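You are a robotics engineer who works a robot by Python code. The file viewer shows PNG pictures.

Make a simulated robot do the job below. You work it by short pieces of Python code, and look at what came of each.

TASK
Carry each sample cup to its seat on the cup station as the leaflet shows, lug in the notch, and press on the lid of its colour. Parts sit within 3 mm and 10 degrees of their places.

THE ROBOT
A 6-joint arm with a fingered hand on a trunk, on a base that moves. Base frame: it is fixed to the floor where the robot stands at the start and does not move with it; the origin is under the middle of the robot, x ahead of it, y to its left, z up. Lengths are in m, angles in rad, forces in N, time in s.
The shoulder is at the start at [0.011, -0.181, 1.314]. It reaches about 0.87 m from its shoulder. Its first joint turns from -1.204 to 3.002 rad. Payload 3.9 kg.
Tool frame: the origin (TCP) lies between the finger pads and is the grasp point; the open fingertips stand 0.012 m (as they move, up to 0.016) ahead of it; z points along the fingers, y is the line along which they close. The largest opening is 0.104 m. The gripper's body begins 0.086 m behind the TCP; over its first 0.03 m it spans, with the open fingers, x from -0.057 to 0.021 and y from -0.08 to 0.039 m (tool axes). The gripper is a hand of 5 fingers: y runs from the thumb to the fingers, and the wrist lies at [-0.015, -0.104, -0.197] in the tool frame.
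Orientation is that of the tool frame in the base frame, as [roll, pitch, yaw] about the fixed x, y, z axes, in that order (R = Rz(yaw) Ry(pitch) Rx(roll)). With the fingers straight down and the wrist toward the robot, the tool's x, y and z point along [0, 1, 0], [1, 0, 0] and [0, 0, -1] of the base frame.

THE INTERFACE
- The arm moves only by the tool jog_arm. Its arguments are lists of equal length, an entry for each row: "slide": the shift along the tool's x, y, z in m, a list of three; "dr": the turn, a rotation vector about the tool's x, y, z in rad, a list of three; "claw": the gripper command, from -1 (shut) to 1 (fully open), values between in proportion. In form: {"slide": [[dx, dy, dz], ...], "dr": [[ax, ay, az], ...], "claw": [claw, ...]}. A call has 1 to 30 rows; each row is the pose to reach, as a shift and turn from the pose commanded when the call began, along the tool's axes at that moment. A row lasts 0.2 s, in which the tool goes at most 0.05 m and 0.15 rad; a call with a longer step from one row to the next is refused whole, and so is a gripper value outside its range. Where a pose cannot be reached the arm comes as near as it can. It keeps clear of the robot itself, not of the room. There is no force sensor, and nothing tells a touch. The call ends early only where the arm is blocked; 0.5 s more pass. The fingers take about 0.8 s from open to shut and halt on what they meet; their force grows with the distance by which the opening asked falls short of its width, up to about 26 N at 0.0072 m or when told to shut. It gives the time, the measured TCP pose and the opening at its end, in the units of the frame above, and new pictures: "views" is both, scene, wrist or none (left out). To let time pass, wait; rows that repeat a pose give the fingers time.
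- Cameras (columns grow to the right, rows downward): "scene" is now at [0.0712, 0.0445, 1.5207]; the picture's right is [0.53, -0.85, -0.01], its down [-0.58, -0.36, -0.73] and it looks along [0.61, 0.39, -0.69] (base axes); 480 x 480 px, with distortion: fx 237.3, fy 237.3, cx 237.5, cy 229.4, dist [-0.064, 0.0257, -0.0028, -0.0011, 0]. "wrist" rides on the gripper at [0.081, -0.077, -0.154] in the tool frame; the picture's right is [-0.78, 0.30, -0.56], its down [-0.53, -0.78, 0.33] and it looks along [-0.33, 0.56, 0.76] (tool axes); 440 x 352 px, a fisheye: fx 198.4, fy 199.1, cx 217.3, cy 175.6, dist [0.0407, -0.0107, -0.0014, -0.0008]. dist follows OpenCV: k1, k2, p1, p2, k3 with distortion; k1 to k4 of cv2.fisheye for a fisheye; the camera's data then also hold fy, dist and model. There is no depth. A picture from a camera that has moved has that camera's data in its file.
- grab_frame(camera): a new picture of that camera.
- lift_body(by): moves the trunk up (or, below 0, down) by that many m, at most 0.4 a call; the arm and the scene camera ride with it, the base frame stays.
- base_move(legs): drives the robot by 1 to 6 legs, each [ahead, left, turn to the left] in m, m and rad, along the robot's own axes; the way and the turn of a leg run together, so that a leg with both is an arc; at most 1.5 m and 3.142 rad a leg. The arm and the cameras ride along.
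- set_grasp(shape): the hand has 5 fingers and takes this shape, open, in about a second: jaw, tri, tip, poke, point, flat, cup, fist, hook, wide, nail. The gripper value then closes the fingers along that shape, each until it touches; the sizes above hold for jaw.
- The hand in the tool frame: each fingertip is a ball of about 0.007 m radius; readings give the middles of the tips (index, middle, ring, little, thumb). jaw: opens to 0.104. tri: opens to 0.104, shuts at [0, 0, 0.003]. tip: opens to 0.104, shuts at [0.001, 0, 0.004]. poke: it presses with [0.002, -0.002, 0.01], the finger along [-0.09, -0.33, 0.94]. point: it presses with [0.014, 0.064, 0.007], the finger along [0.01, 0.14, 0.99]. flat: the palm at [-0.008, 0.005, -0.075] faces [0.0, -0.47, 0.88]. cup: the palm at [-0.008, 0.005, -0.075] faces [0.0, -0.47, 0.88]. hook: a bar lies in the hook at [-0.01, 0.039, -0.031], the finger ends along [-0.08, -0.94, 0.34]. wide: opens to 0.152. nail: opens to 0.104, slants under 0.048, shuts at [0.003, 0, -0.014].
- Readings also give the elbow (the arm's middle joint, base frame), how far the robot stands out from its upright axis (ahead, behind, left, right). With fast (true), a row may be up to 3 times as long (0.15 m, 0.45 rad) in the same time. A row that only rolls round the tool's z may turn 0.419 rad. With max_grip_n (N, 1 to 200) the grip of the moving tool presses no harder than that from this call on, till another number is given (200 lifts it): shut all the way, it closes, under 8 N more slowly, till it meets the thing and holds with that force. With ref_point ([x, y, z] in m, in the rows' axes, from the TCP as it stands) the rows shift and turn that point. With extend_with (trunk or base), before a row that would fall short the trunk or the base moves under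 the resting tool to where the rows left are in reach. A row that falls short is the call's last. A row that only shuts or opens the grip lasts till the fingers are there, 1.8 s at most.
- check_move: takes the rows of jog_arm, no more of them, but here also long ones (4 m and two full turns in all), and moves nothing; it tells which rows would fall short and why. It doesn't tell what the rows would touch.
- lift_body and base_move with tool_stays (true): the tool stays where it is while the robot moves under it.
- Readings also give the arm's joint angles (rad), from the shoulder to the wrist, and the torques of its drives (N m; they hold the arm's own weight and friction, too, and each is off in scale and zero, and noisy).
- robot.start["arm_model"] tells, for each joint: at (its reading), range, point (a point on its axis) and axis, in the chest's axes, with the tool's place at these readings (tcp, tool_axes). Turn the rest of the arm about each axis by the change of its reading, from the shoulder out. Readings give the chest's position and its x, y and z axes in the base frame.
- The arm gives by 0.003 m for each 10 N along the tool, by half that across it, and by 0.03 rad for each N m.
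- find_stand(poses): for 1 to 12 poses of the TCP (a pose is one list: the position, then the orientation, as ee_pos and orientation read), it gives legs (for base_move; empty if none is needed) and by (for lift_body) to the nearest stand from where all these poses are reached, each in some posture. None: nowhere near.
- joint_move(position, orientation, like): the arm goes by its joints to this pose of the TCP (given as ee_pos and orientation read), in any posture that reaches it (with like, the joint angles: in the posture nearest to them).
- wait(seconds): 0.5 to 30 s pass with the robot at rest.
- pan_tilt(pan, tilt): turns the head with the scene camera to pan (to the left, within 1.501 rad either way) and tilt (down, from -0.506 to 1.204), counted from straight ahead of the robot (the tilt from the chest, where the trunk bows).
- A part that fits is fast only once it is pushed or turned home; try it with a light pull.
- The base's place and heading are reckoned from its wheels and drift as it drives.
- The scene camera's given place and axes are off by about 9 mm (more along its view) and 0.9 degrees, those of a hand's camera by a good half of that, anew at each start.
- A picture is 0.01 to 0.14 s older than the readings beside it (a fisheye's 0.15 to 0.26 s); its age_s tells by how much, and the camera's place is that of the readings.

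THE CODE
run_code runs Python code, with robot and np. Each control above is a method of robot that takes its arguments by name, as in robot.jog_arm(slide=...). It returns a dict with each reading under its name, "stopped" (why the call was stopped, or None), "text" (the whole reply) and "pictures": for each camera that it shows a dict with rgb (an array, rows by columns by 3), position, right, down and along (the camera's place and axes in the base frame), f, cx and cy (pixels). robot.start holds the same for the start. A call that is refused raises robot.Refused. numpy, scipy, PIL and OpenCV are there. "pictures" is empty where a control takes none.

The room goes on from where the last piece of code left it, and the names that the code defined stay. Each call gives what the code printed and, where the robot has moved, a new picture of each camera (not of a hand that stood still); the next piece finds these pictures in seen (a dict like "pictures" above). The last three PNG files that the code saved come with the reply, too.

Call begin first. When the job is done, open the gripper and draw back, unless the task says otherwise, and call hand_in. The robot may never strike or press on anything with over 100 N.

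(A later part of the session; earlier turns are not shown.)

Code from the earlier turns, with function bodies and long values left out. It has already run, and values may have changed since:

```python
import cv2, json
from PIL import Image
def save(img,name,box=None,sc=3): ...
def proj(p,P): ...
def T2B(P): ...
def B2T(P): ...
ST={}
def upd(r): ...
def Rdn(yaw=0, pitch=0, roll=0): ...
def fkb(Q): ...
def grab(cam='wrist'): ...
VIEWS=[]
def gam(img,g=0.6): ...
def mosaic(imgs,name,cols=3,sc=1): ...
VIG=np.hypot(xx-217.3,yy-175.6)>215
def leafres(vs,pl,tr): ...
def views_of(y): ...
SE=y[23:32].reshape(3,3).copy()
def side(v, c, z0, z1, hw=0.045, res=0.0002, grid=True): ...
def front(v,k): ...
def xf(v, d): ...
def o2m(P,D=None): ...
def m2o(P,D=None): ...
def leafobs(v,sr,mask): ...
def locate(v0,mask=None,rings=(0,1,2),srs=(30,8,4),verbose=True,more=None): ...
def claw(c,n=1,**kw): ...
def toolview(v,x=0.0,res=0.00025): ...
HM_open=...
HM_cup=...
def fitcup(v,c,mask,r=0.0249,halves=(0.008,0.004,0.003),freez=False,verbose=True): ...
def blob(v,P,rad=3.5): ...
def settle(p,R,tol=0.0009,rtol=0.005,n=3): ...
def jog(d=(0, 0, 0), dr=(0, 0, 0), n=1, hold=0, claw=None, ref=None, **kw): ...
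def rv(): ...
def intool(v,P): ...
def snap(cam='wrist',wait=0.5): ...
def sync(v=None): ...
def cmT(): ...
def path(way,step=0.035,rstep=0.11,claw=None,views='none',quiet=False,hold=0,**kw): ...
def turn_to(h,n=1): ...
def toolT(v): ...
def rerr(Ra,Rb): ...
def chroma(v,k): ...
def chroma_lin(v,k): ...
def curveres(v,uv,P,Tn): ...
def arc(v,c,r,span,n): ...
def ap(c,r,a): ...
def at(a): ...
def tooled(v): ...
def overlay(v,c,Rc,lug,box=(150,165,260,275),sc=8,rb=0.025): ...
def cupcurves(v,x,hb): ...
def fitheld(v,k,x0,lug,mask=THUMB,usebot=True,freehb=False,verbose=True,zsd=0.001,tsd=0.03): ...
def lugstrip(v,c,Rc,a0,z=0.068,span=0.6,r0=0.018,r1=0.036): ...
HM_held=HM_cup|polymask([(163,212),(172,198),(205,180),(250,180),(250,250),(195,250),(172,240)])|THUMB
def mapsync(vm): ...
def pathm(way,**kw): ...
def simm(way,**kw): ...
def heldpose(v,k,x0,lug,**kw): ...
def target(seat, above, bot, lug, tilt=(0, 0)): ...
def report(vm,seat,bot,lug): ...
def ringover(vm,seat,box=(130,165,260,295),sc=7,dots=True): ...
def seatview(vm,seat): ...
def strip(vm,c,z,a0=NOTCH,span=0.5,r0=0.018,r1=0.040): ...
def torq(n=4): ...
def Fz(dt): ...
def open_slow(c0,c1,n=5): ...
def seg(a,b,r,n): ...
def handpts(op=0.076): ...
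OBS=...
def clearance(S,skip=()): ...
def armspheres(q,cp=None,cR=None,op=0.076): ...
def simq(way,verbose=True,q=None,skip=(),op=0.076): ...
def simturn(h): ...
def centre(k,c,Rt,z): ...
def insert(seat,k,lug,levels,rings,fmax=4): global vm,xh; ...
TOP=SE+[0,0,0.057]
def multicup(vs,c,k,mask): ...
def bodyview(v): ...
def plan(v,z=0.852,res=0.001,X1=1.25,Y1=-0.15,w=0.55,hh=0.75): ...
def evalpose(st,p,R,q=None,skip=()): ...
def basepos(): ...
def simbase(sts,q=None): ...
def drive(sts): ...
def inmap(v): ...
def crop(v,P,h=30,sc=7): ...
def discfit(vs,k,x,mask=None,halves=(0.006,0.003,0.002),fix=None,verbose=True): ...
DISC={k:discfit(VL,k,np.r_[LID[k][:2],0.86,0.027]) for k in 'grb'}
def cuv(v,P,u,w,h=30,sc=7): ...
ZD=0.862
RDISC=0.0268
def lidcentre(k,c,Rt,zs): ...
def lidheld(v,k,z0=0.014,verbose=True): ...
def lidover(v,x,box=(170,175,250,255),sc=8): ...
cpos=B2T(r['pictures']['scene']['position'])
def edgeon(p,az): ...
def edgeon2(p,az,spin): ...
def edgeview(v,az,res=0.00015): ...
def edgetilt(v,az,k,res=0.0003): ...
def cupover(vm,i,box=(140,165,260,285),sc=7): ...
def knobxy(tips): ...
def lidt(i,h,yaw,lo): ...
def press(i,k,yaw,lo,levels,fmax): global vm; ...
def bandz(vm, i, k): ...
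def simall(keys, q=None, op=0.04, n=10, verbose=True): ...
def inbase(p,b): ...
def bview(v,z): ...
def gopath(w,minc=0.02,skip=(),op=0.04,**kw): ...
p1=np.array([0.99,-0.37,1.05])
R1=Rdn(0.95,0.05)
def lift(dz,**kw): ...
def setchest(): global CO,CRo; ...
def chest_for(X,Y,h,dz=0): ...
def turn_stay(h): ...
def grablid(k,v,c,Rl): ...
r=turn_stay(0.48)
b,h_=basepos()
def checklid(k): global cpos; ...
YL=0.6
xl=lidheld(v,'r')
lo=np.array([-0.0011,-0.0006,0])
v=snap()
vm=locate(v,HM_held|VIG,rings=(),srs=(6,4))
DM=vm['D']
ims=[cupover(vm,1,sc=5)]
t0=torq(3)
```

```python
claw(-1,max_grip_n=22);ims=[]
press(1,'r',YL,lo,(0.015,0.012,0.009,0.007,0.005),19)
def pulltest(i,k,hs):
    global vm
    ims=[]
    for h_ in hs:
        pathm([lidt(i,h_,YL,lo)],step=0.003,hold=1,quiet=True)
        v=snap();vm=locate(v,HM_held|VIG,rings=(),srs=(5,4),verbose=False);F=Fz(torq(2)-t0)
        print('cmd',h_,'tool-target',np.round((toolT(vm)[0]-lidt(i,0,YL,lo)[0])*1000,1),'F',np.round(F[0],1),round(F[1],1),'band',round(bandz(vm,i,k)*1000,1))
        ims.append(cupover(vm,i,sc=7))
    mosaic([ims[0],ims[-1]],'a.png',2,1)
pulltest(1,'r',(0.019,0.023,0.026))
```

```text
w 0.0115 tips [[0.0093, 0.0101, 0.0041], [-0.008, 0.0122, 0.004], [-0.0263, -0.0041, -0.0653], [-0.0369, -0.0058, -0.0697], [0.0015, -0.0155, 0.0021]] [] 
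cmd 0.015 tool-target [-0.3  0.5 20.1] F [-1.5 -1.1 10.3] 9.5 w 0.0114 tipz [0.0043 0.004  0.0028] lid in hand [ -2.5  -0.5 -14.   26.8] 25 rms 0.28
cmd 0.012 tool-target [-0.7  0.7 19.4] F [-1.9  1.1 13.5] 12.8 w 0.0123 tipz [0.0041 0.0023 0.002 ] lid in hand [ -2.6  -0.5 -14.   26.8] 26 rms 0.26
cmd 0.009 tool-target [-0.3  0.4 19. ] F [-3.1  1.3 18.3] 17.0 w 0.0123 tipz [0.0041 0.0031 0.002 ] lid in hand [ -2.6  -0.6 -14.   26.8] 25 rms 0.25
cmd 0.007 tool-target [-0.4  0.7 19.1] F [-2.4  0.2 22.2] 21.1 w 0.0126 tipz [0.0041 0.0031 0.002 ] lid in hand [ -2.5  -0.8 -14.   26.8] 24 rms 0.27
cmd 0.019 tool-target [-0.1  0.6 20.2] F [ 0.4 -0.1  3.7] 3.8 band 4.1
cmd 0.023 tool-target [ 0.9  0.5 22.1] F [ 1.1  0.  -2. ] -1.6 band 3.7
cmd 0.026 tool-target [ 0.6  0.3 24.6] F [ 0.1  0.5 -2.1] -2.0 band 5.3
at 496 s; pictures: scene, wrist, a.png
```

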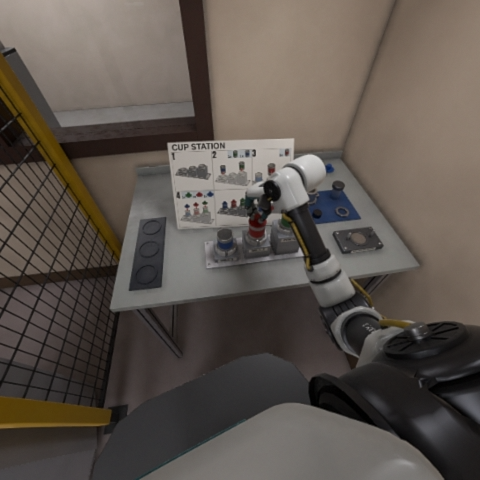

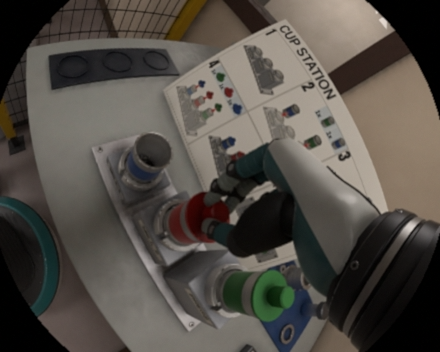

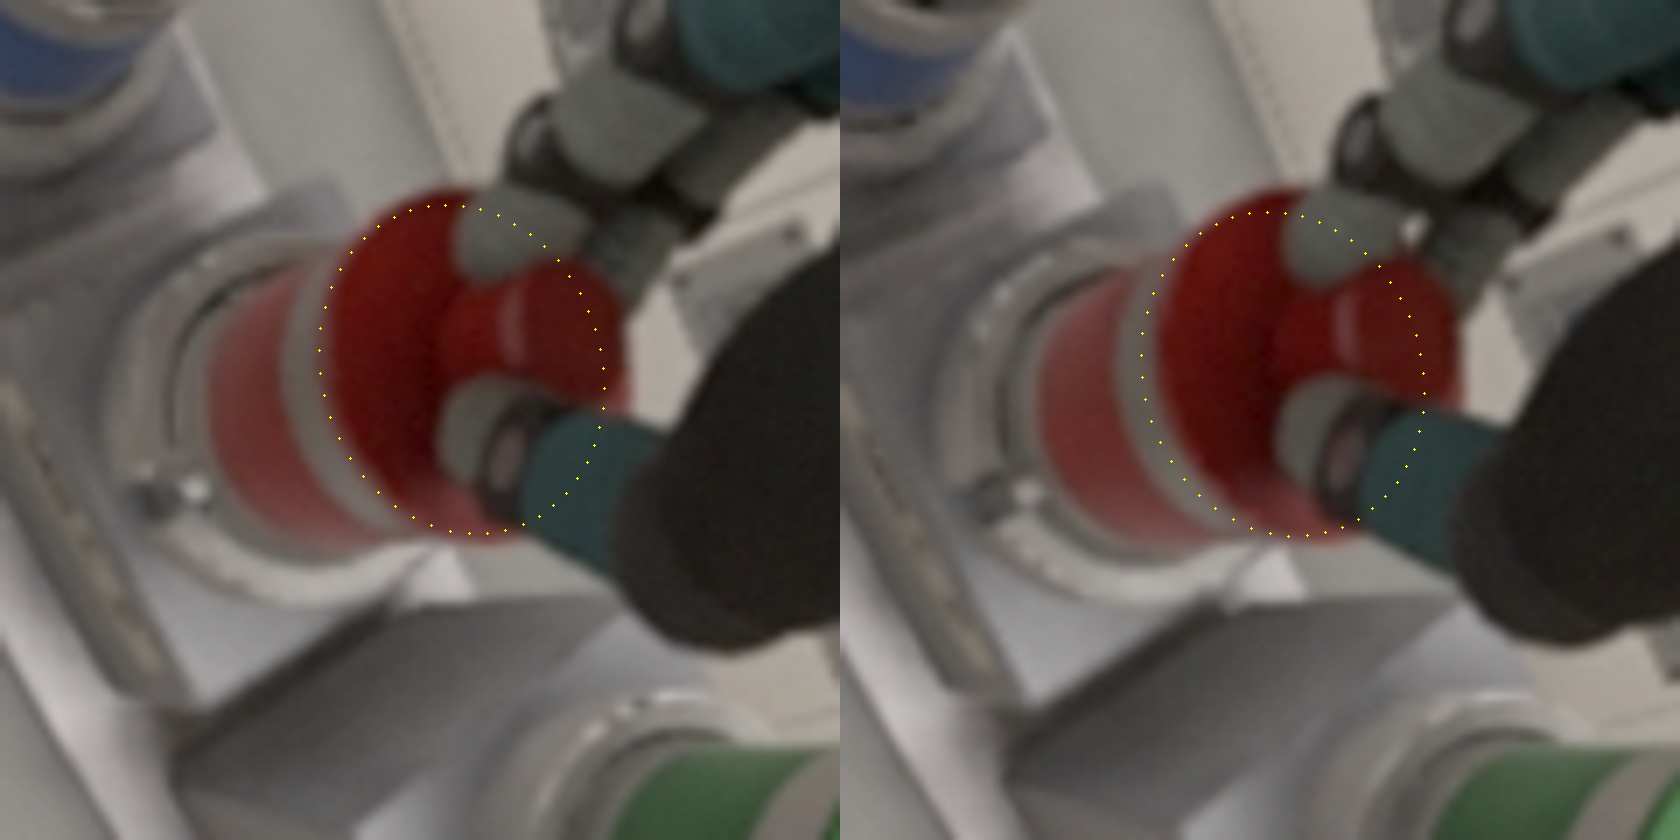

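```python
pathm([lidt(1,0.020,YL,lo),lidt(1,0.014,YL,lo)],step=0.002,hold=2,quiet=True);print(Fz(torq(2)-t0))
pathm([lidt(1,0.0203,YL,lo)],step=0.003,hold=1,quiet=True)
open_slow(-0.8,-0.2)
p,R=cmT();path([(p+[0,0,0.05],R)],step=0.01,hold=1)
v=snap();vm=locate(v,HM_held|VIG,rings=(),srs=(5,4));DM=vm['D'];mapsync(vm);print('band',bandz(vm,1,'r'))
x=discfit([vm],'r',np.r_[TOP[1][:2],TOP[1][2]+0.003,RDISC],mask=HM_cup|VIG,fix=True,halves=(0.003,0.002));print(x[:3]-TOP[1])
OBS['red']=('cyl',SE[1][:2],0.028,1.011)
save(gam(v['rgb'],0.7),'a.png',(110,130,290,330),5)
gopath([([0.655,-0.08,1.11],Rdn(0.55,0.1)),([0.69,-0.06,1.2],Rdn(0.25,0.4))]);setchest()
assert simbase([(0.11,-0.30,0.24,0),(0.11,-0.30,0.45,0),(0.245,-0.30,0.45,0)])>0.04
drive([(0.11,-0.30,0.45)])
v=snap();vm=locate(v,HM_open|HM_cup|VIG,rings=(),srs=(40,10,4));DM=vm['D'];print(DM,basepos())
drive([(0.243,-0.30,basepos()[1])])
v=snap();vm=locate(v,HM_open|HM_cup|VIG,rings=(),srs=(30,10,4));DM=vm['D'];print(DM,basepos());mapsync(vm);setchest()
cbl=DISC['b'][:3];b,h_=basepos();X_,Y_=map(float,b[:2]);h_=float(h_)
for dz in (0,-0.06):
  for yw in (-0.3,-0.1):
    S0_=(X_,Y_,h_,0);S1_=(X_,Y_,h_,dz);print(dz,yw);pm=np.array([0.98,-0.45,1.08])
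    simall([(S0_,*toolT(vm)),(S0_,np.array([0.95,-0.38,1.17]),Rdn(0.2,0.25)),(S0_,pm,Rdn(yw,0.1)),(S1_,pm,Rdn(yw,0.1)),(S1_,np.r_[cbl[:2],0.96],Rdn(yw)),(S1_,np.r_[cbl[:2],0.876],Rdn(yw))])
```

```text
(array([-1.5636,  1.239 , 10.3999]), np.float64(9.761678107833967))
w 0.0408 []
T [ 0.6607 -0.0876  1.0559] w 0.0408 q [ 0.42  0.42  0.    2.05  0.64 -1.76 -0.05] err mm [ 0.4  0.7 -1.7] mrad [ 2. -3. -5.] 
locate: leaf 29 ring 0 med 0.04 d [ -5.   -4.6   0.9   0.8  -0.6 -17.6] sd [1.  0.9 0.5 1.7 1.8 4.1] toolmap [ 0.656  -0.0924  1.0568]
band 0.002190435872960819
r disc [ 0.655  -0.0944  0.9903  0.0268] 42 0.07
[-0.     -0.0002  0.003 ]
  plan worst 0.0000 dq 0.11 {'green': 0.06, 'red': 0.049}
T [ 0.6954 -0.0549  1.1997] w 0.0408 q [ 0.62  0.16  0.    2.19  0.16 -1.75  0.1 ] err mm [ 1.  -0.1 -0.3] mrad [ 2.  3. -5.] 
base near {'leaf': 0.097, 'wallR': 0.099}
drive None [] (array([ 0.1095, -0.2976,  0.    ]), np.float64(0.4563742357873556)) tcp [ 0.709  -0.2908  1.1998]
locate: leaf 58 ring 0 med 0.08 d [ -5.6  -9.6   0.7   0.5  -0.1 -18.8] sd [0.8 0.5 0.6 1.3 1.7 1.8] toolmap [ 0.7032 -0.3004  1.201 ]
[-0.      0.0036 -0.0188] (array([ 0.1125, -0.3011,  0.    ]), np.float64(0.45524376726272225))
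drive None [] (array([ 0.246 , -0.2993,  0.    ]), np.float64(0.46024376726272226)) tcp [ 0.8447 -0.2841  1.2006]
locate: leaf 58 ring 0 med 0.06 d [ -5.3 -14.3   0.6   0.5  -0.2 -19.1] sd [0.5 0.3 0.5 1.1 1.5 1.2] toolmap [ 0.8378 -0.296   1.2011]
[ 0.0002  0.0018 -0.0191] (array([ 0.2461, -0.3012,  0.    ]), np.float64(0.45990405871428375))
0 -0.3
(0.246057484160139, -0.30122825327614683, 0.45990405871428375, 0) [ 0.95 -0.38  1.17] q [ 0.74  0.39  0.    1.74  0.18 -1.59  0.22] worst 0.0000 marg 0.26 dq 0.06 elbow [ 0.6  -0.47  1.11] {}
(0.246057484160139, -0.30122825327614683, 0.45990405871428375, 0) [ 0.98 -0.45  1.08] q [ 0.73  0.37  0.    1.4  -0.12 -1.52  0.56] worst 0.0000 marg 0.42 dq 0.04 elbow [ 0.6  -0.46  1.1 ] {}
(0.246057484160139, -0.30122825327614683, 0.45990405871428375, 0) [ 0.98 -0.45  1.08] q [ 0.73  0.37  0.    1.4  -0.12 -1.52  0.56] worst 0.0000 marg 0.48 dq 0.00 elbow [ 0.6  -0.46  1.1 ] {}
(0.246057484160139, -0.30122825327614683, 0.45990405871428375, 0) [ 1.045 -0.534  0.96 ] q [ 0.94  0.46  0.    0.61 -0.   -1.    0.46] worst 0.0000 marg 0.48 dq 0.15 elbow [ 0.63 -0.48  1.16] {'wallR': 0.06}
(0.246057484160139, -0.30122825327614683, 0.45990405871428375, 0) [ 1.045 -0.534  0.876] q [ 0.99  0.42  0.    0.26 -0.05 -0.7   0.48] worst 0.1621 marg 0.00 dq 0.22 elbow [ 0.61 -0.48  1.12] {'table': 0.014, 'wallR': 0.06, 'wallB': 0.044}
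0 -0.1
(0.246057484160139, -0.30122825327614683, 0.45990405871428375, 0) [ 0.95 -0.38  1.17] q [ 0.74  0.39  0.    1.74  0.18 -1.59  0.22] worst 0.0000 marg 0.26 dq 0.06 elbow [ 0.6  -0.47  1.11] {}
(0.246057484160139, -0.30122825327614683, 0.45990405871428375, 0) [ 0.98 -0.45  1.08] q [ 0.7   0.44  0.    1.46  0.07 -1.49  0.41] worst 0.0000 marg 0.42 dq 0.04 elbow [ 0.59 -0.49  1.1 ] {}
(0.246057484160139, -0.30122825327614683, 0.45990405871428375, 0) [ 0.98 -0.45  1.08] q [ 0.7   0.44  0.    1.46  0.07 -1.49  0.41] worst 0.0000 marg 0.52 dq 0.00 elbow [ 0.59 -0.49  1.1 ] {}
(0.246057484160139, -0.30122825327614683, 0.45990405871428375, 0) [ 1.045 -0.534  0.96 ] q [ 0.92  0.5   0.    0.65  0.18 -0.99  0.2 ] worst 0.0000 marg 0.52 dq 0.15 elbow [ 0.63 -0.49  1.16] {'wallR': 0.054}
(0.246057484160139, -0.30122825327614683, 0.45990405871428375, 0) [ 1.045 -0.534  0.876] q [ 1.1   0.46  0.    0.09  0.11 -0.59  0.15] worst 0.1562 marg 0.06 dq 0.23 elbow [ 0.67 -0.45  1.25] {'table': 0.022, 'wallR': 0.053}
-0.06 -0.3
(0.246057484160139, -0.30122825327614683, 0.45990405871428375, 0) [ 0.95 -0.38  1.17] q [ 0.74  0.39  0.    1.74  0.18 -1.59  0.22] worst 0.0000 marg 0.26 dq 0.06 elbow [ 0.6  -0.47  1.11] {}
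(0.246057484160139, -0.30122825327614683, 0.45990405871428375, 0) [ 0.98 -0.45  1.08] q [ 0.73  0.37  0.    1.4  -0.12 -1.52  0.56] worst 0.0000 marg 0.42 dq 0.04 elbow [ 0.6  -0.46  1.1 ] {}
(0.246057484160139, -0.30122825327614683, 0.45990405871428375, -0.06) [ 0.98 -0.45  1.08] q [ 0.85  0.37  0.    1.41 -0.12 -1.64  0.51] worst 0.0000 marg 0.37 dq 0.01 elbow [ 0.62 -0.45  1.07] {}
(0.246057484160139, -0.30122825327614683, 0.45990405871428375, -0.06) [ 1.045 -0.534  0.96 ] q [ 0.95  0.49  0.    0.78  0.02 -1.18  0.44] worst 0.0000 marg 0.37 dq 0.11 elbow [ 0.64 -0.48  1.11] {'wallR': 0.06}
(0.246057484160139, -0.30122825327614683, 0.45990405871428375, -0.06) [ 1.045 -0.534  0.876] q [ 0.96  0.45  0.    0.5  -0.02 -0.91  0.47] worst 0.0000 marg 0.46 dq 0.05 elbow [ 0.64 -0.47  1.11] {'table': 0.012, 'wallR': 0.06}
-0.06 -0.1
(0.246057484160139, -0.30122825327614683, 0.45990405871428375, 0) [ 0.95 -0.38  1.17] q [ 0.74  0.39  0.    1.74  0.18 -1.59  0.22] worst 0.0000 marg 0.26 dq 0.06 elbow [ 0.6  -0.47  1.11] {}
(0.246057484160139, -0.30122825327614683, 0.45990405871428375, 0) [ 0.98 -0.45  1.08] q [ 0.7   0.44  0.    1.46  0.07 -1.49  0.41] worst 0.0000 marg 0.42 dq 0.04 elbow [ 0.59 -0.49  1.1 ] {}
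(0.246057484160139, -0.30122825327614683, 0.45990405871428375, -0.06) [ 0.98 -0.45  1.08] q [ 0.82  0.44  0.    1.47  0.07 -1.61  0.37] worst 0.0000 marg 0.40 dq 0.01 elbow [ 0.61 -0.48  1.07] {}
(0.246057484160139, -0.30122825327614683, 0.45990405871428375, -0.06) [ 1.045 -0.534  0.96 ] q [ 0.94  0.53  0.    0.81  0.19 -1.16  0.21] worst 0.0000 marg 0.40 dq 0.11 elbow [ 0.63 -0.5   1.11] {'wallR': 0.054}
(0.246057484160139, -0.30122825327614683, 0.45990405871428375, -0.06) [ 1.045 -0.534  0.876] q [ 0.95  0.48  0.    0.53  0.17 -0.9   0.19] worst 0.0000 marg 0.50 dq 0.05 elbow [ 0.63 -0.48  1.11] {'table': 0.012, 'wallR': 0.054}
at 513 s; pictures: scene, wrist, a.png
```

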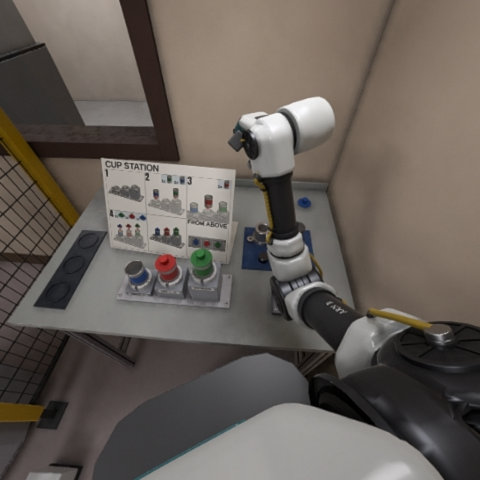

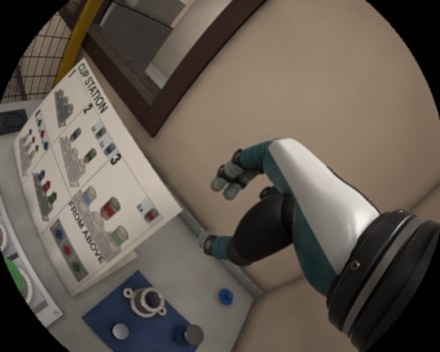

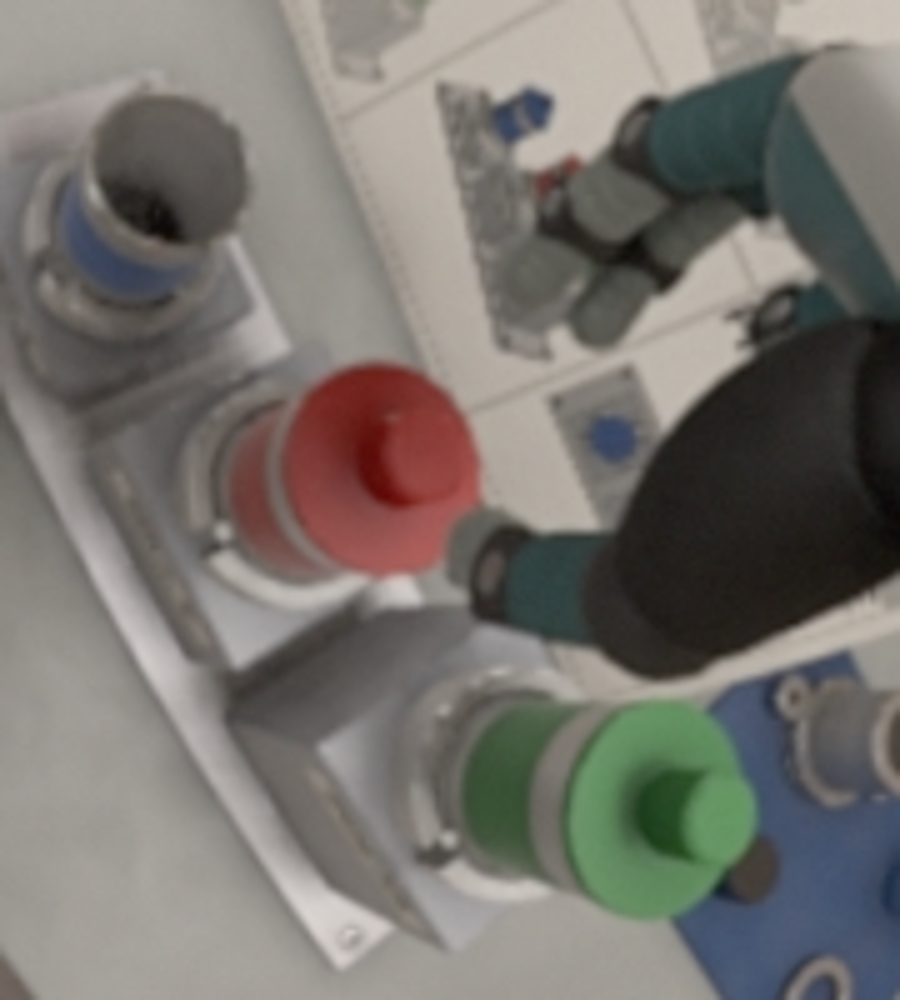

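```python
sv=snap('scene');im=np.array(Image.fromarray(gam(sv['rgb'])).resize((1440,1440),Image.BICUBIC))
p,R,P,A=fkb(ST['q'][None]);P=P[0]@ST['cR'].T+ST['cp'];A=A[0]@ST['cR'].T
def dc(X,r,col):
    u=proj(sv,X);d=np.linalg.norm(X-sv['position']);cv2.circle(im,(int(u[0]*3),int(u[1]*3)),int(r/d*237*3*1.05),col,1)
for S_ in armspheres(ST['q'])[:17]: dc(T2B(m2o(S_[:3])),S_[3],(255,255,0))
for t in (-0.1,-0.05,0,0.05,0.1): dc(P[4]+t*A[4],0.005 if t!=0.1 else 0.01,(255,0,0))
Image.fromarray(im[200:1200,500:1440]).save('a.png');print(B2T(A[4]))
```

```text
[ 0.5056 -0.8587  0.0829]
at 513 s; pictures: scene, wrist, a.png
```

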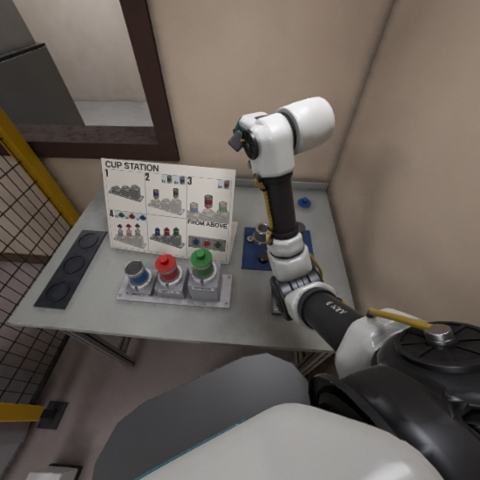

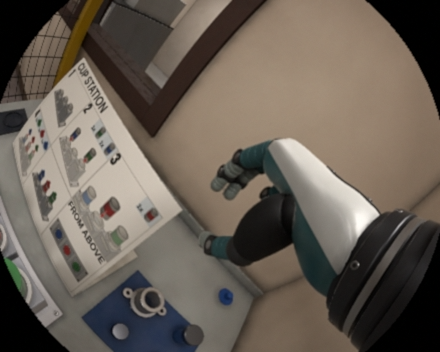

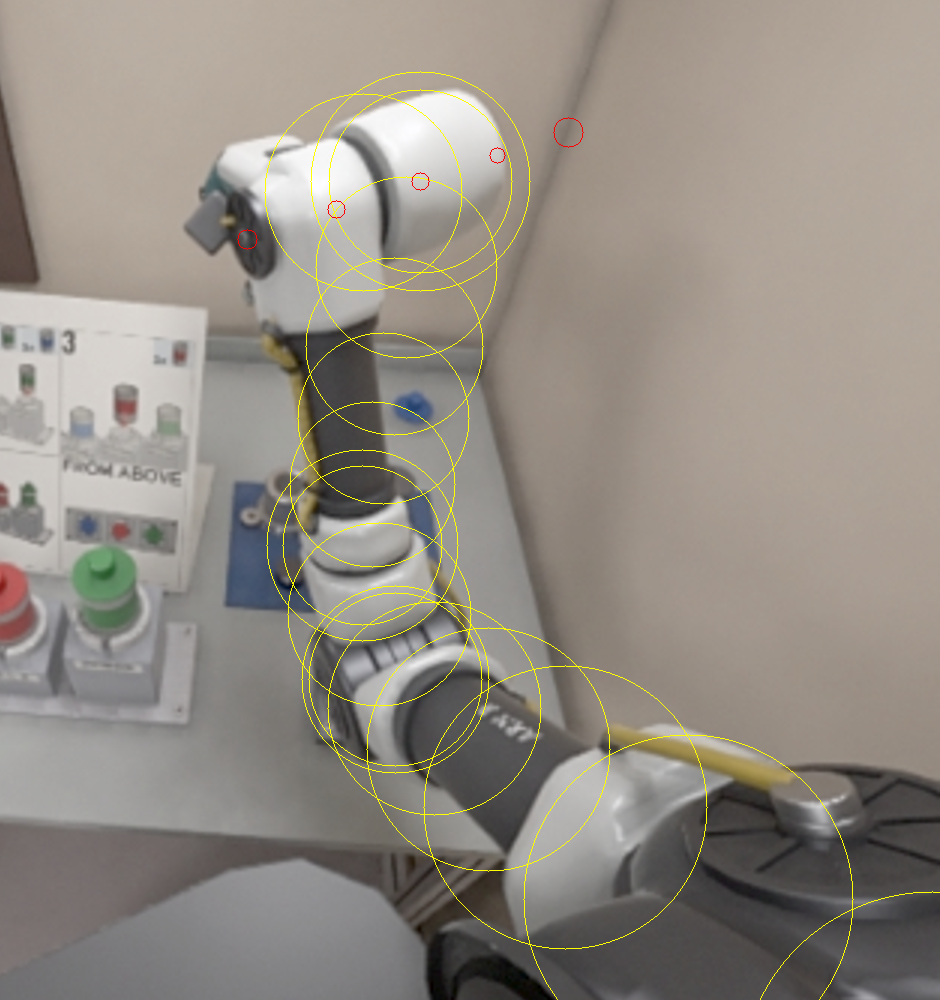

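```python
def armspheres(q,cp=None,cR=None,op=0.076):
    cp=ST['cp'] if cp is None else cp;cR=ST['cR'] if cR is None else cR
    p,R,P,A=fkb(q[None]);f=lambda X:o2m(B2T(X@cR.T+cp));P=P[0];A=A[0]
    S=np.array(seg(P[1],P[2],0.065,6)+seg(P[2],P[3],0.055,3)+seg(P[3],P[4]-0.055*A[4],0.04,7)+seg(P[4]-0.06*A[4],P[4],0.05,3)+seg(P[4],P[5],0.06,2))
    H=handpts(op);H=np.c_[H[:,:3]@R[0].T+p[0],H[:,3]];S=np.r_[S,H];return np.c_[f(S[:,:3]),S[:,3]]
Rl=Rdn(-0.25);pm=np.array([0.98,-0.45,1.08])
gopath([([0.95,-0.38,1.17],Rdn(0.2,0.25)),(pm,Rdn(-0.25,0.1))])
lift(-0.08,tool_stays=True);setchest()
gopath([(np.r_[cbl[:2],0.97],Rl),(np.r_[cbl[:2],0.93],Rl)],step=0.025,hold=1)
v=inmap(snap());x=discfit([v],'b',np.r_[cbl[:2],ZD,RDISC],mask=HM_cup|VIG,fix=True,halves=(0.012,0.005,0.002))
simm([(np.r_[x[:2],0.875],Rl)],op=0.04)
v,c=lidcentre('b',x[:3],Rl,(0.90,None))
save(gam(v['rgb']),'a.png',(140,160,280,290),6)
```

```text
plan worst 0.0000 dq 0.09 {}
T [ 0.9894 -0.4344  1.08  ] w 0.0408 q [ 0.72  0.38  0.    1.43 -0.08 -1.52  0.52] err mm [ 1.2 -1.4 -0. ] mrad [-0. -1. -1.] 
lift None [] chest [ 0.2328 -0.3105  1.2365] [0.029  0.027  0.9992] tcp [ 0.9797 -0.453   1.082 ] [-0.337, 0.12] [0.64, 0.312, 0.284, 0.516] [ 0.9   0.4   0.    1.48 -0.07 -1.7   0.45]
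  plan worst 0.0000 dq 0.12 {}
T [ 1.0544 -0.5144  0.9286] w 0.0407 q [ 0.91  0.5   0.    0.88  0.08 -1.2   0.4 ] err mm [-0.5  1.1 -1.4] mrad [ 3.  1. -1.] 
b disc [ 1.0452 -0.5342  0.862   0.0268] 42 0.11
q [ 0.9   0.49  0.    0.72  0.07 -1.03  0.41] worst 0.0 margin 0.68 j2min 0.49 dq 0.06 elbow [ 0.64 -0.47  1.07] near {'table': 0.011}
b disc [ 1.045  -0.5342  0.862   0.0268] 42 0.14
lid in tool [-0.0023  0.0003  0.0664] rot [ 0.0046 -0.     -0.0021]
T [ 1.0554 -0.5149  0.8986] w 0.0407 q [ 0.89  0.49  0.    0.82  0.07 -1.13  0.41] err mm [ 0.6  1.  -1.4] mrad [-4.  0. -1.] 
b disc [ 1.045  -0.5326  0.862   0.0268] 41 0.13
lid in tool [ 0.001  -0.0003  0.0372] rot [-0.0038  0.0027  0.0002]
at 523 s; pictures: scene, wrist, a.png
```

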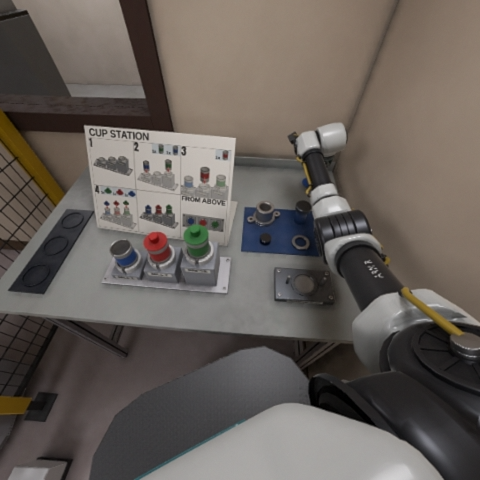

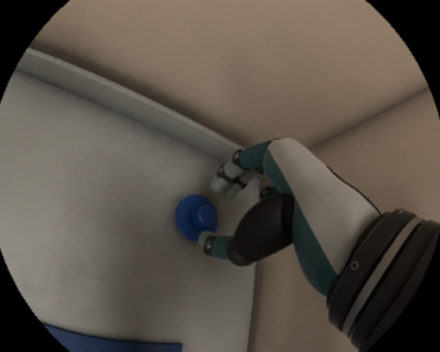

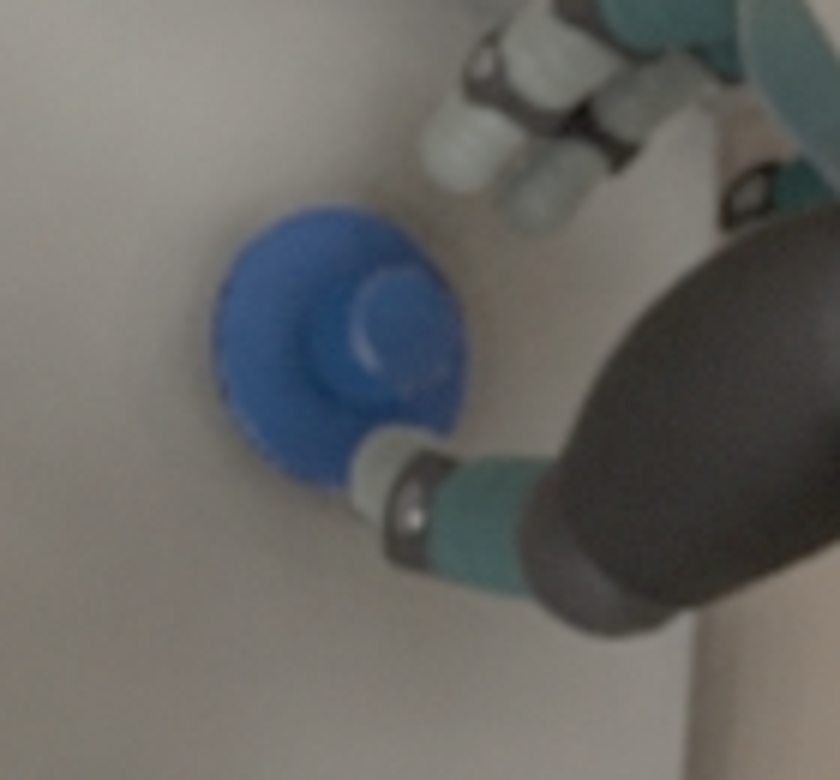

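```python
print(c, DM, basepos())
vv=snap()
save(vv['rgb'],'now.png') if False else None
from PIL import Image
Image.fromarray(vv['rgb']).resize((880,704)).save('now.png')
```

```text
[ 1.045  -0.5326  0.862 ] [ 0.0002  0.0018 -0.0191] (array([ 0.2461, -0.3012,  0.    ]), np.float64(0.45990405871428375))
at 524 s; pictures: scene, wrist, now.png
```

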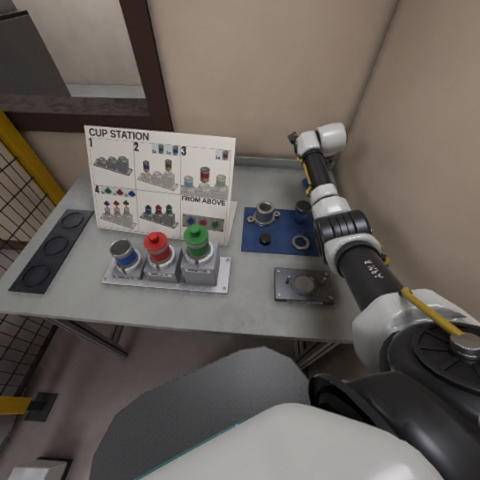

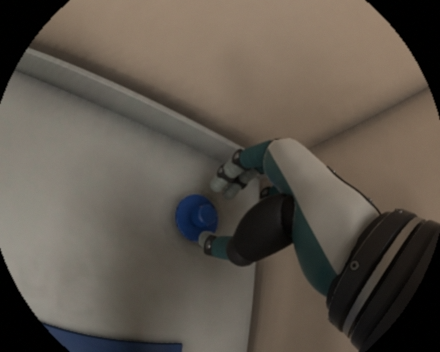

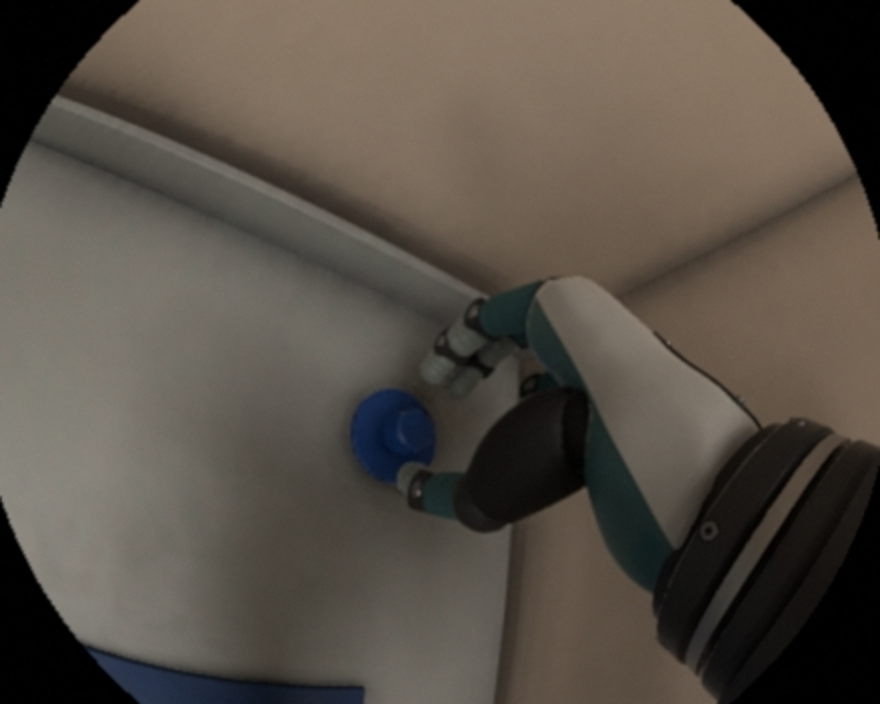

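```python
grablid('b',v,c,Rl)
```

```text
T [ 1.0545 -0.5171  0.876 ] w 0.0352 q [ 0.88  0.48  0.    0.77  0.06 -1.07  0.42] err mm [ 0.3 -2.2  0.5] mrad [-4.  0. -1.] 
(array([-5.5296,  0.7192,  2.7257]), np.float64(0.0014754573233090656))
w 0.0149 tips [[0.0087, 0.0153, 0.0039], [-0.0087, 0.0132, 0.0039], [-0.0244, -0.007, -0.0574], [-0.0359, -0.0084, -0.0639], [0.0018, -0.0156, 0.0032]] [] 
w 0.0138 tips [[0.0089, 0.0148, 0.0044], [-0.0096, 0.0132, 0.0046], [-0.0257, -0.0067, -0.0619], [-0.0359, -0.0069, -0.0683], [0.0003, -0.0148, 0.0032]] [] 
T [ 1.0544 -0.5162  0.9065] w 0.0138 q [ 0.88  0.5   0.    0.85  0.08 -1.15  0.41] err mm [ 0.3 -1.2  1. ] mrad [-4. -1. -1.] 
lid in hand [  0.6   1.4 -14.   26.8] 22 rms 0.15
lid in hand [ -1.2   1.8 -14.   26.8] 24 rms 0.18
lid in hand [ -1.3   2.1 -14.   26.8] 24 rms 0.19
(array([0.0011, 0.0008]), np.float64(0.01592116353791877))
at 532 s; pictures: scene, wrist, a.png
```

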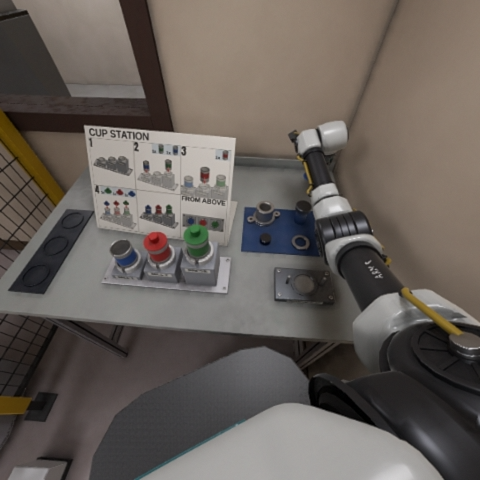

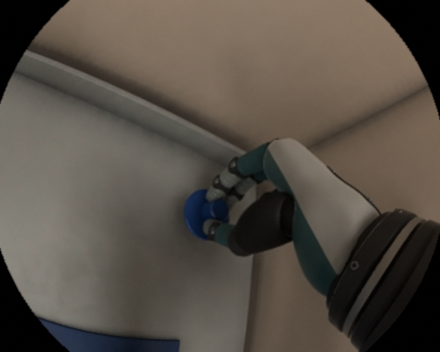

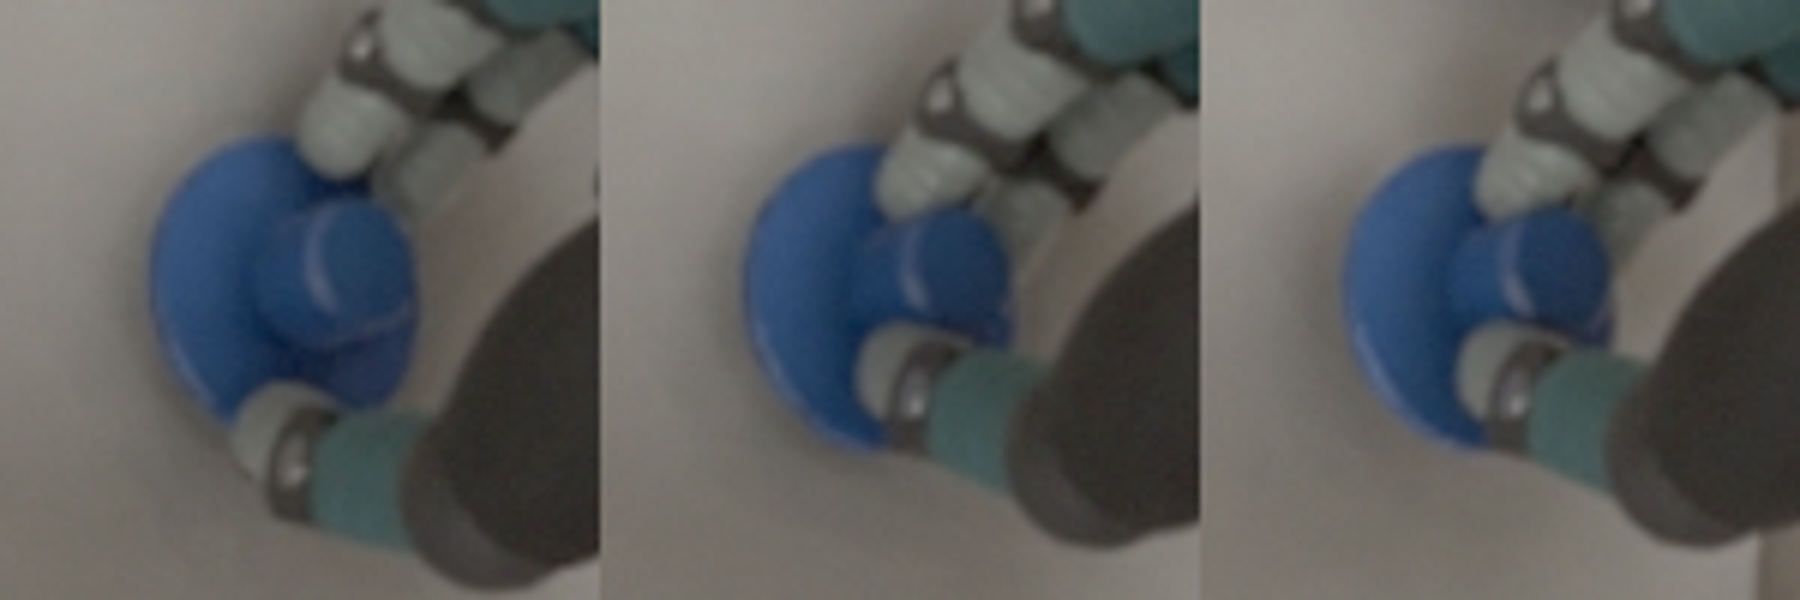

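```python
gopath([(np.r_[c[:2],0.97],Rl),(pm,Rdn(-0.25,0.1))])
lift(1.3140-ST['cp'][2],tool_stays=True);setchest()
gopath([([0.95,-0.38,1.17],Rdn(0.2,0.25)),([0.84,-0.28,1.2],Rdn(0.48,0.4))])
lidheld(snap(),'b')
print(simbase([(0.11,-0.30,0.46,0),(0.11,-0.30,0.33,0),(0.11,0.07,0.33,0)]))
```

```text
plan worst 0.0000 dq 0.12 {}
T [ 0.9879 -0.4344  1.0803] w 0.0142 q [ 0.89  0.4   0.    1.49 -0.08 -1.71  0.46] err mm [-0.3 -1.4  0.3] mrad [-2. -1. -6.] 
lift None [] chest [ 0.2259 -0.3146  1.3122] [0.0071 0.0031 1.    ] tcp [ 0.9785 -0.4505  1.0782] [-0.415, 0.043] [0.63, 0.312, 0.284, 0.515] [ 0.72  0.38  0.    1.44 -0.08 -1.53  0.53]
  plan worst 0.0000 dq 0.08 {}
T [ 0.8444 -0.2659  1.2023] w 0.0134 q [ 0.64  0.1   0.    2.16  0.12 -1.74  0.05] err mm [-0.6 -0.2  2.3] mrad [ 6. -4.  1.] 
lid in hand [ -0.9   2.6 -14.   26.8] 27 rms 0.19
base near {'leaf': 0.095}
0.09484543823180662
at 538 s; pictures: scene, wrist
```

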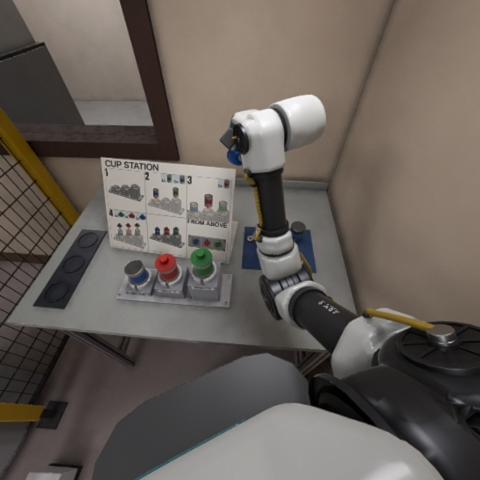

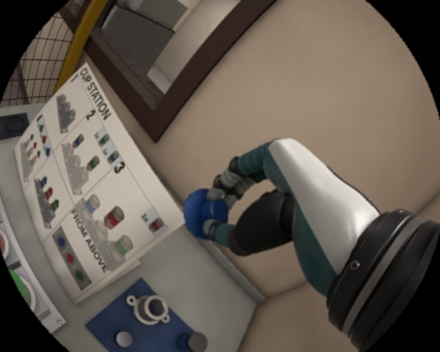

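```python
print(OBS)
drive([(0.11,-0.30,0.33),(0.11,0.07,0.33)])
robot.pan_tilt(pan=-0.35,tilt=0.45)
v=snap();vm=locate(v,HM_held|VIG,rings=(),srs=(40,10,4));print(vm['D'],DM)
```

```text
{'green': ('cyl', array([ 0.6522, -0.1942]), 0.028, 1.046), 'seat0': ('cyl', array([0.6574, 0.0066]), 0.05, np.float64(0.8958418893943411)), 'seat1': ('cyl', array([ 0.6548, -0.0937]), 0.05, np.float64(0.9308011092933178)), 'seat2': ('cyl', array([ 0.6522, -0.1942]), 0.05, np.float64(0.9662329323330174)), 'blue': ('cyl', array([0.6574, 0.0066]), 0.027, 0.956), 'red': ('cyl', array([ 0.6548, -0.0937]), 0.028, 1.011), 'hub': ('cyl', [0.868, -0.368], 0.055, 0.915), 'plunger': ('cyl', [0.868, -0.483], 0.028, 0.93), 'gusset': ('cyl', [0.915, -0.185], 0.02, 1.09)}
drive None [] (array([ 0.1084, -0.2975,  0.    ]), np.float64(0.32990405871428374)) tcp [ 0.707  -0.3434  1.202 ]
drive None [] (array([0.1157, 0.0629, 0.    ]), np.float64(0.32990405871428374)) tcp [0.7048 0.0196 1.2017]
locate: leaf 38 ring 0 med 0.06 d [  1.7 -13.2   0.7  -0.3  -0.2 -22.3] sd [0.6 0.7 0.5 1.8 1.9 2.1] toolmap [0.7061 0.0065 1.2026]
[ 0.0014  0.0025 -0.0223] [ 0.0002  0.0018 -0.0191]
at 546 s; pictures: scene, wrist
```

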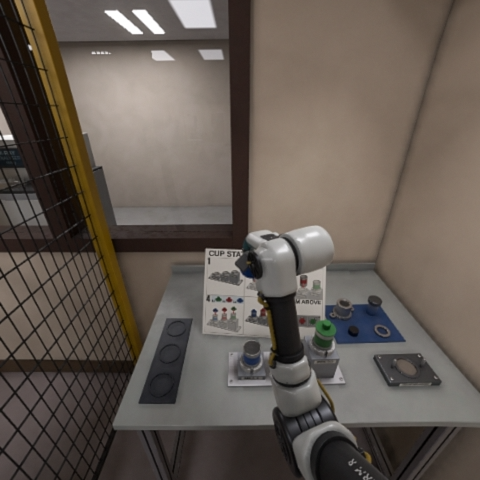

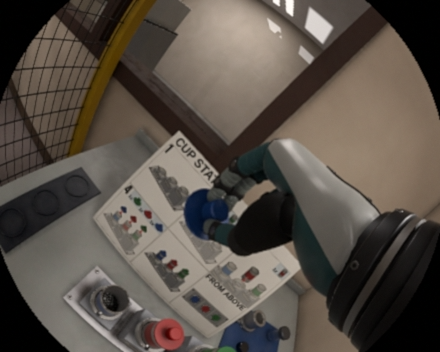

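```python
DM=vm['D'];mapsync(vm)
print(basepos())
cpos=B2T(grab('scene')['position'])
for az,spin in ((0,-0.8),(-0.9,-0.9)):
    p=np.array([0.57,0.015,1.32]);w=[(p,edgeon2(p,az,spin))];q,wst,mm=simq(w);print(np.round(q,2),wst,mm)
```

```text
(array([0.1171, 0.0632, 0.    ]), np.float64(0.32669549998849723))
q [ 0.47  1.34  0.    2.05  2.47 -0.86 -0.18] worst 0.0 margin 0.22 j2min 0.24 dq 0.24 elbow [ 0.35 -0.38  1.26] near {}
[ 0.47  1.34  0.    2.05  2.47 -0.86 -0.18] 4.29912887954121e-10 0.22165982244110927
q [ 0.21  2.08  0.    2.27  2.56 -0.34  0.68] worst 0.0787 margin 0.16 j2min 0.2 dq 0.88 elbow [ 0.28 -0.34  1.52] near {}
[ 0.21  2.08  0.    2.27  2.56 -0.34  0.68] 0.0787205045967072 0.15530859455293156
at 546 s; pictures: none, as the robot has not moved
```

```python
import io,contextlib
print(cpos)
res=[]
for p in [(0.57,0.06,1.32),(0.57,0.1,1.32),(0.6,0.1,1.3),(0.55,0.12,1.3),(0.6,0.05,1.28),(0.55,0.08,1.35),(0.57,0.015,1.27)]:
    p=np.array(p)
    for s1,s2 in ((-0.8,-0.9),(-0.8,-0.7),(-0.8,-1.1)):
        with contextlib.redirect_stdout(io.StringIO()):
            q,wst,mm=simq([(p,edgeon2(p,0,s1)),(p,edgeon2(p,-0.9,s2))])
        print(p,s1,s2,np.round(q,2),round(wst,4),round(mm,2))
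```

```text
[0.2116 0.0602 1.5483]
[0.57 0.06 1.32] -0.8 -0.9 [ 0.64  0.98  0.    2.3   1.59 -1.28  1.28] 0.0 0.21
[0.57 0.06 1.32] -0.8 -0.7 [ 0.84  0.74  0.    2.2   1.58 -1.7   1.21] 0.0 0.25
[0.57 0.06 1.32] -0.8 -1.1 [ 0.35  1.32  0.    2.41  1.54 -0.7   1.42] 0.0 0.1
[0.57 0.1  1.32] -0.8 -0.9 [ 0.76  0.64  0.    2.23  1.49 -1.56  1.22] 0.0 0.25
[0.57 0.1  1.32] -0.8 -0.7 [ 0.92  0.49  0.    2.12  1.48 -1.87  1.14] 0.0 0.13
[0.57 0.1  1.32] -0.8 -1.1 [ 0.59  0.77  0.    2.34  1.43 -1.22  1.32] 0.0 0.18
[0.6 0.1 1.3] -0.8 -0.9 [ 0.75  0.59  0.    2.14  1.44 -1.57  1.12] 0.0 0.26
[0.6 0.1 1.3] -0.8 -0.7 [ 0.9   0.46  0.    2.03  1.41 -1.87  1.03] 0.0 0.14
[0.6 0.1 1.3] -0.8 -1.1 [ 0.58  0.7   0.    2.24  1.41 -1.25  1.21] 0.0 0.26
[0.55 0.12 1.3 ] -0.8 -0.9 [ 0.73  0.54  0.    2.25  1.48 -1.63  1.23] 0.0 0.25
[0.55 0.12 1.3 ] -0.8 -0.7 [ 0.88  0.41  0.    2.14  1.49 -1.92  1.16] 0.0 0.09
[0.55 0.12 1.3 ] -0.8 -1.1 [ 0.57  0.66  0.    2.36  1.42 -1.32  1.32] 0.0 0.16
[0.6  0.05 1.28] -0.8 -0.9 [ 0.54  0.97  0.    2.23  1.57 -1.23  1.19] 0.0 0.27
[0.6  0.05 1.28] -0.8 -0.7 [ 0.74  0.76  0.    2.12  1.54 -1.64  1.11] 0.0 0.27
[0.6  0.05 1.28] -0.8 -1.1 [ 0.29  1.22  0.    2.33  1.52 -0.74  1.32] 0.0 0.19
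[0.55 0.08 1.35] -0.8 -0.9 [ 0.79  0.82  0.    2.32  1.57 -1.45  1.32] 0.0 0.2
[0.55 0.08 1.35] -0.8 -0.7 [ 0.96  0.62  0.    2.21  1.57 -1.82  1.25] 0.0 0.19
[0.55 0.08 1.35] -0.8 -1.1 [ 0.57  1.05  0.    2.43  1.5  -1.02  1.44] 0.0 0.09
[0.57  0.015 1.27 ] -0.8 -0.9 [ 0.08  2.04  0.    2.25  2.55 -0.32  0.57] 0.1215 0.0
[0.57  0.015 1.27 ] -0.8 -0.7 [ 0.49  1.25  0.    2.27  1.76 -1.19  1.18] 0.0 0.22
[0.57  0.015 1.27 ] -0.8 -1.1 [-0.01  2.15  0.    2.08  2.86 -0.25 -0.36] 0.2085 0.0
at 546 s; pictures: none, as the robot has not moved
```

```python
p=np.array([0.57,0.08,1.32]);ims=[];out=[]
for az,spin in ((0,-0.8),(-0.9,-0.9)):
    w=[(p,edgeon2(p,az,spin))];q,wst,mm=simq(w)
    assert wst<2e-3
    path(w,rstep=0.09,quiet=True);v=snap('scene');ims.append(edgeview(v,az));out.append(np.round(edgetilt(v,az,'b'),4))
print(out);mosaic(ims,'b.png',2,1)
```

```text
q [ 0.71  0.78  0.    1.99  2.05 -1.26  0.1 ] worst 0.0 margin 0.26 j2min 0.21 dq 0.19 elbow [ 0.43 -0.26  1.15] near {}
q [ 0.71  0.79  0.    2.27  1.53 -1.44  1.26] worst 0.0 margin 0.24 j2min 0.79 dq 0.12 elbow [ 0.43 -0.26  1.15] near {}
[array([-0.1732, -0.0067,  0.0217]), array([ 0.3224, -0.0082,  0.0225])]
at 553 s; pictures: scene, wrist, b.png
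```

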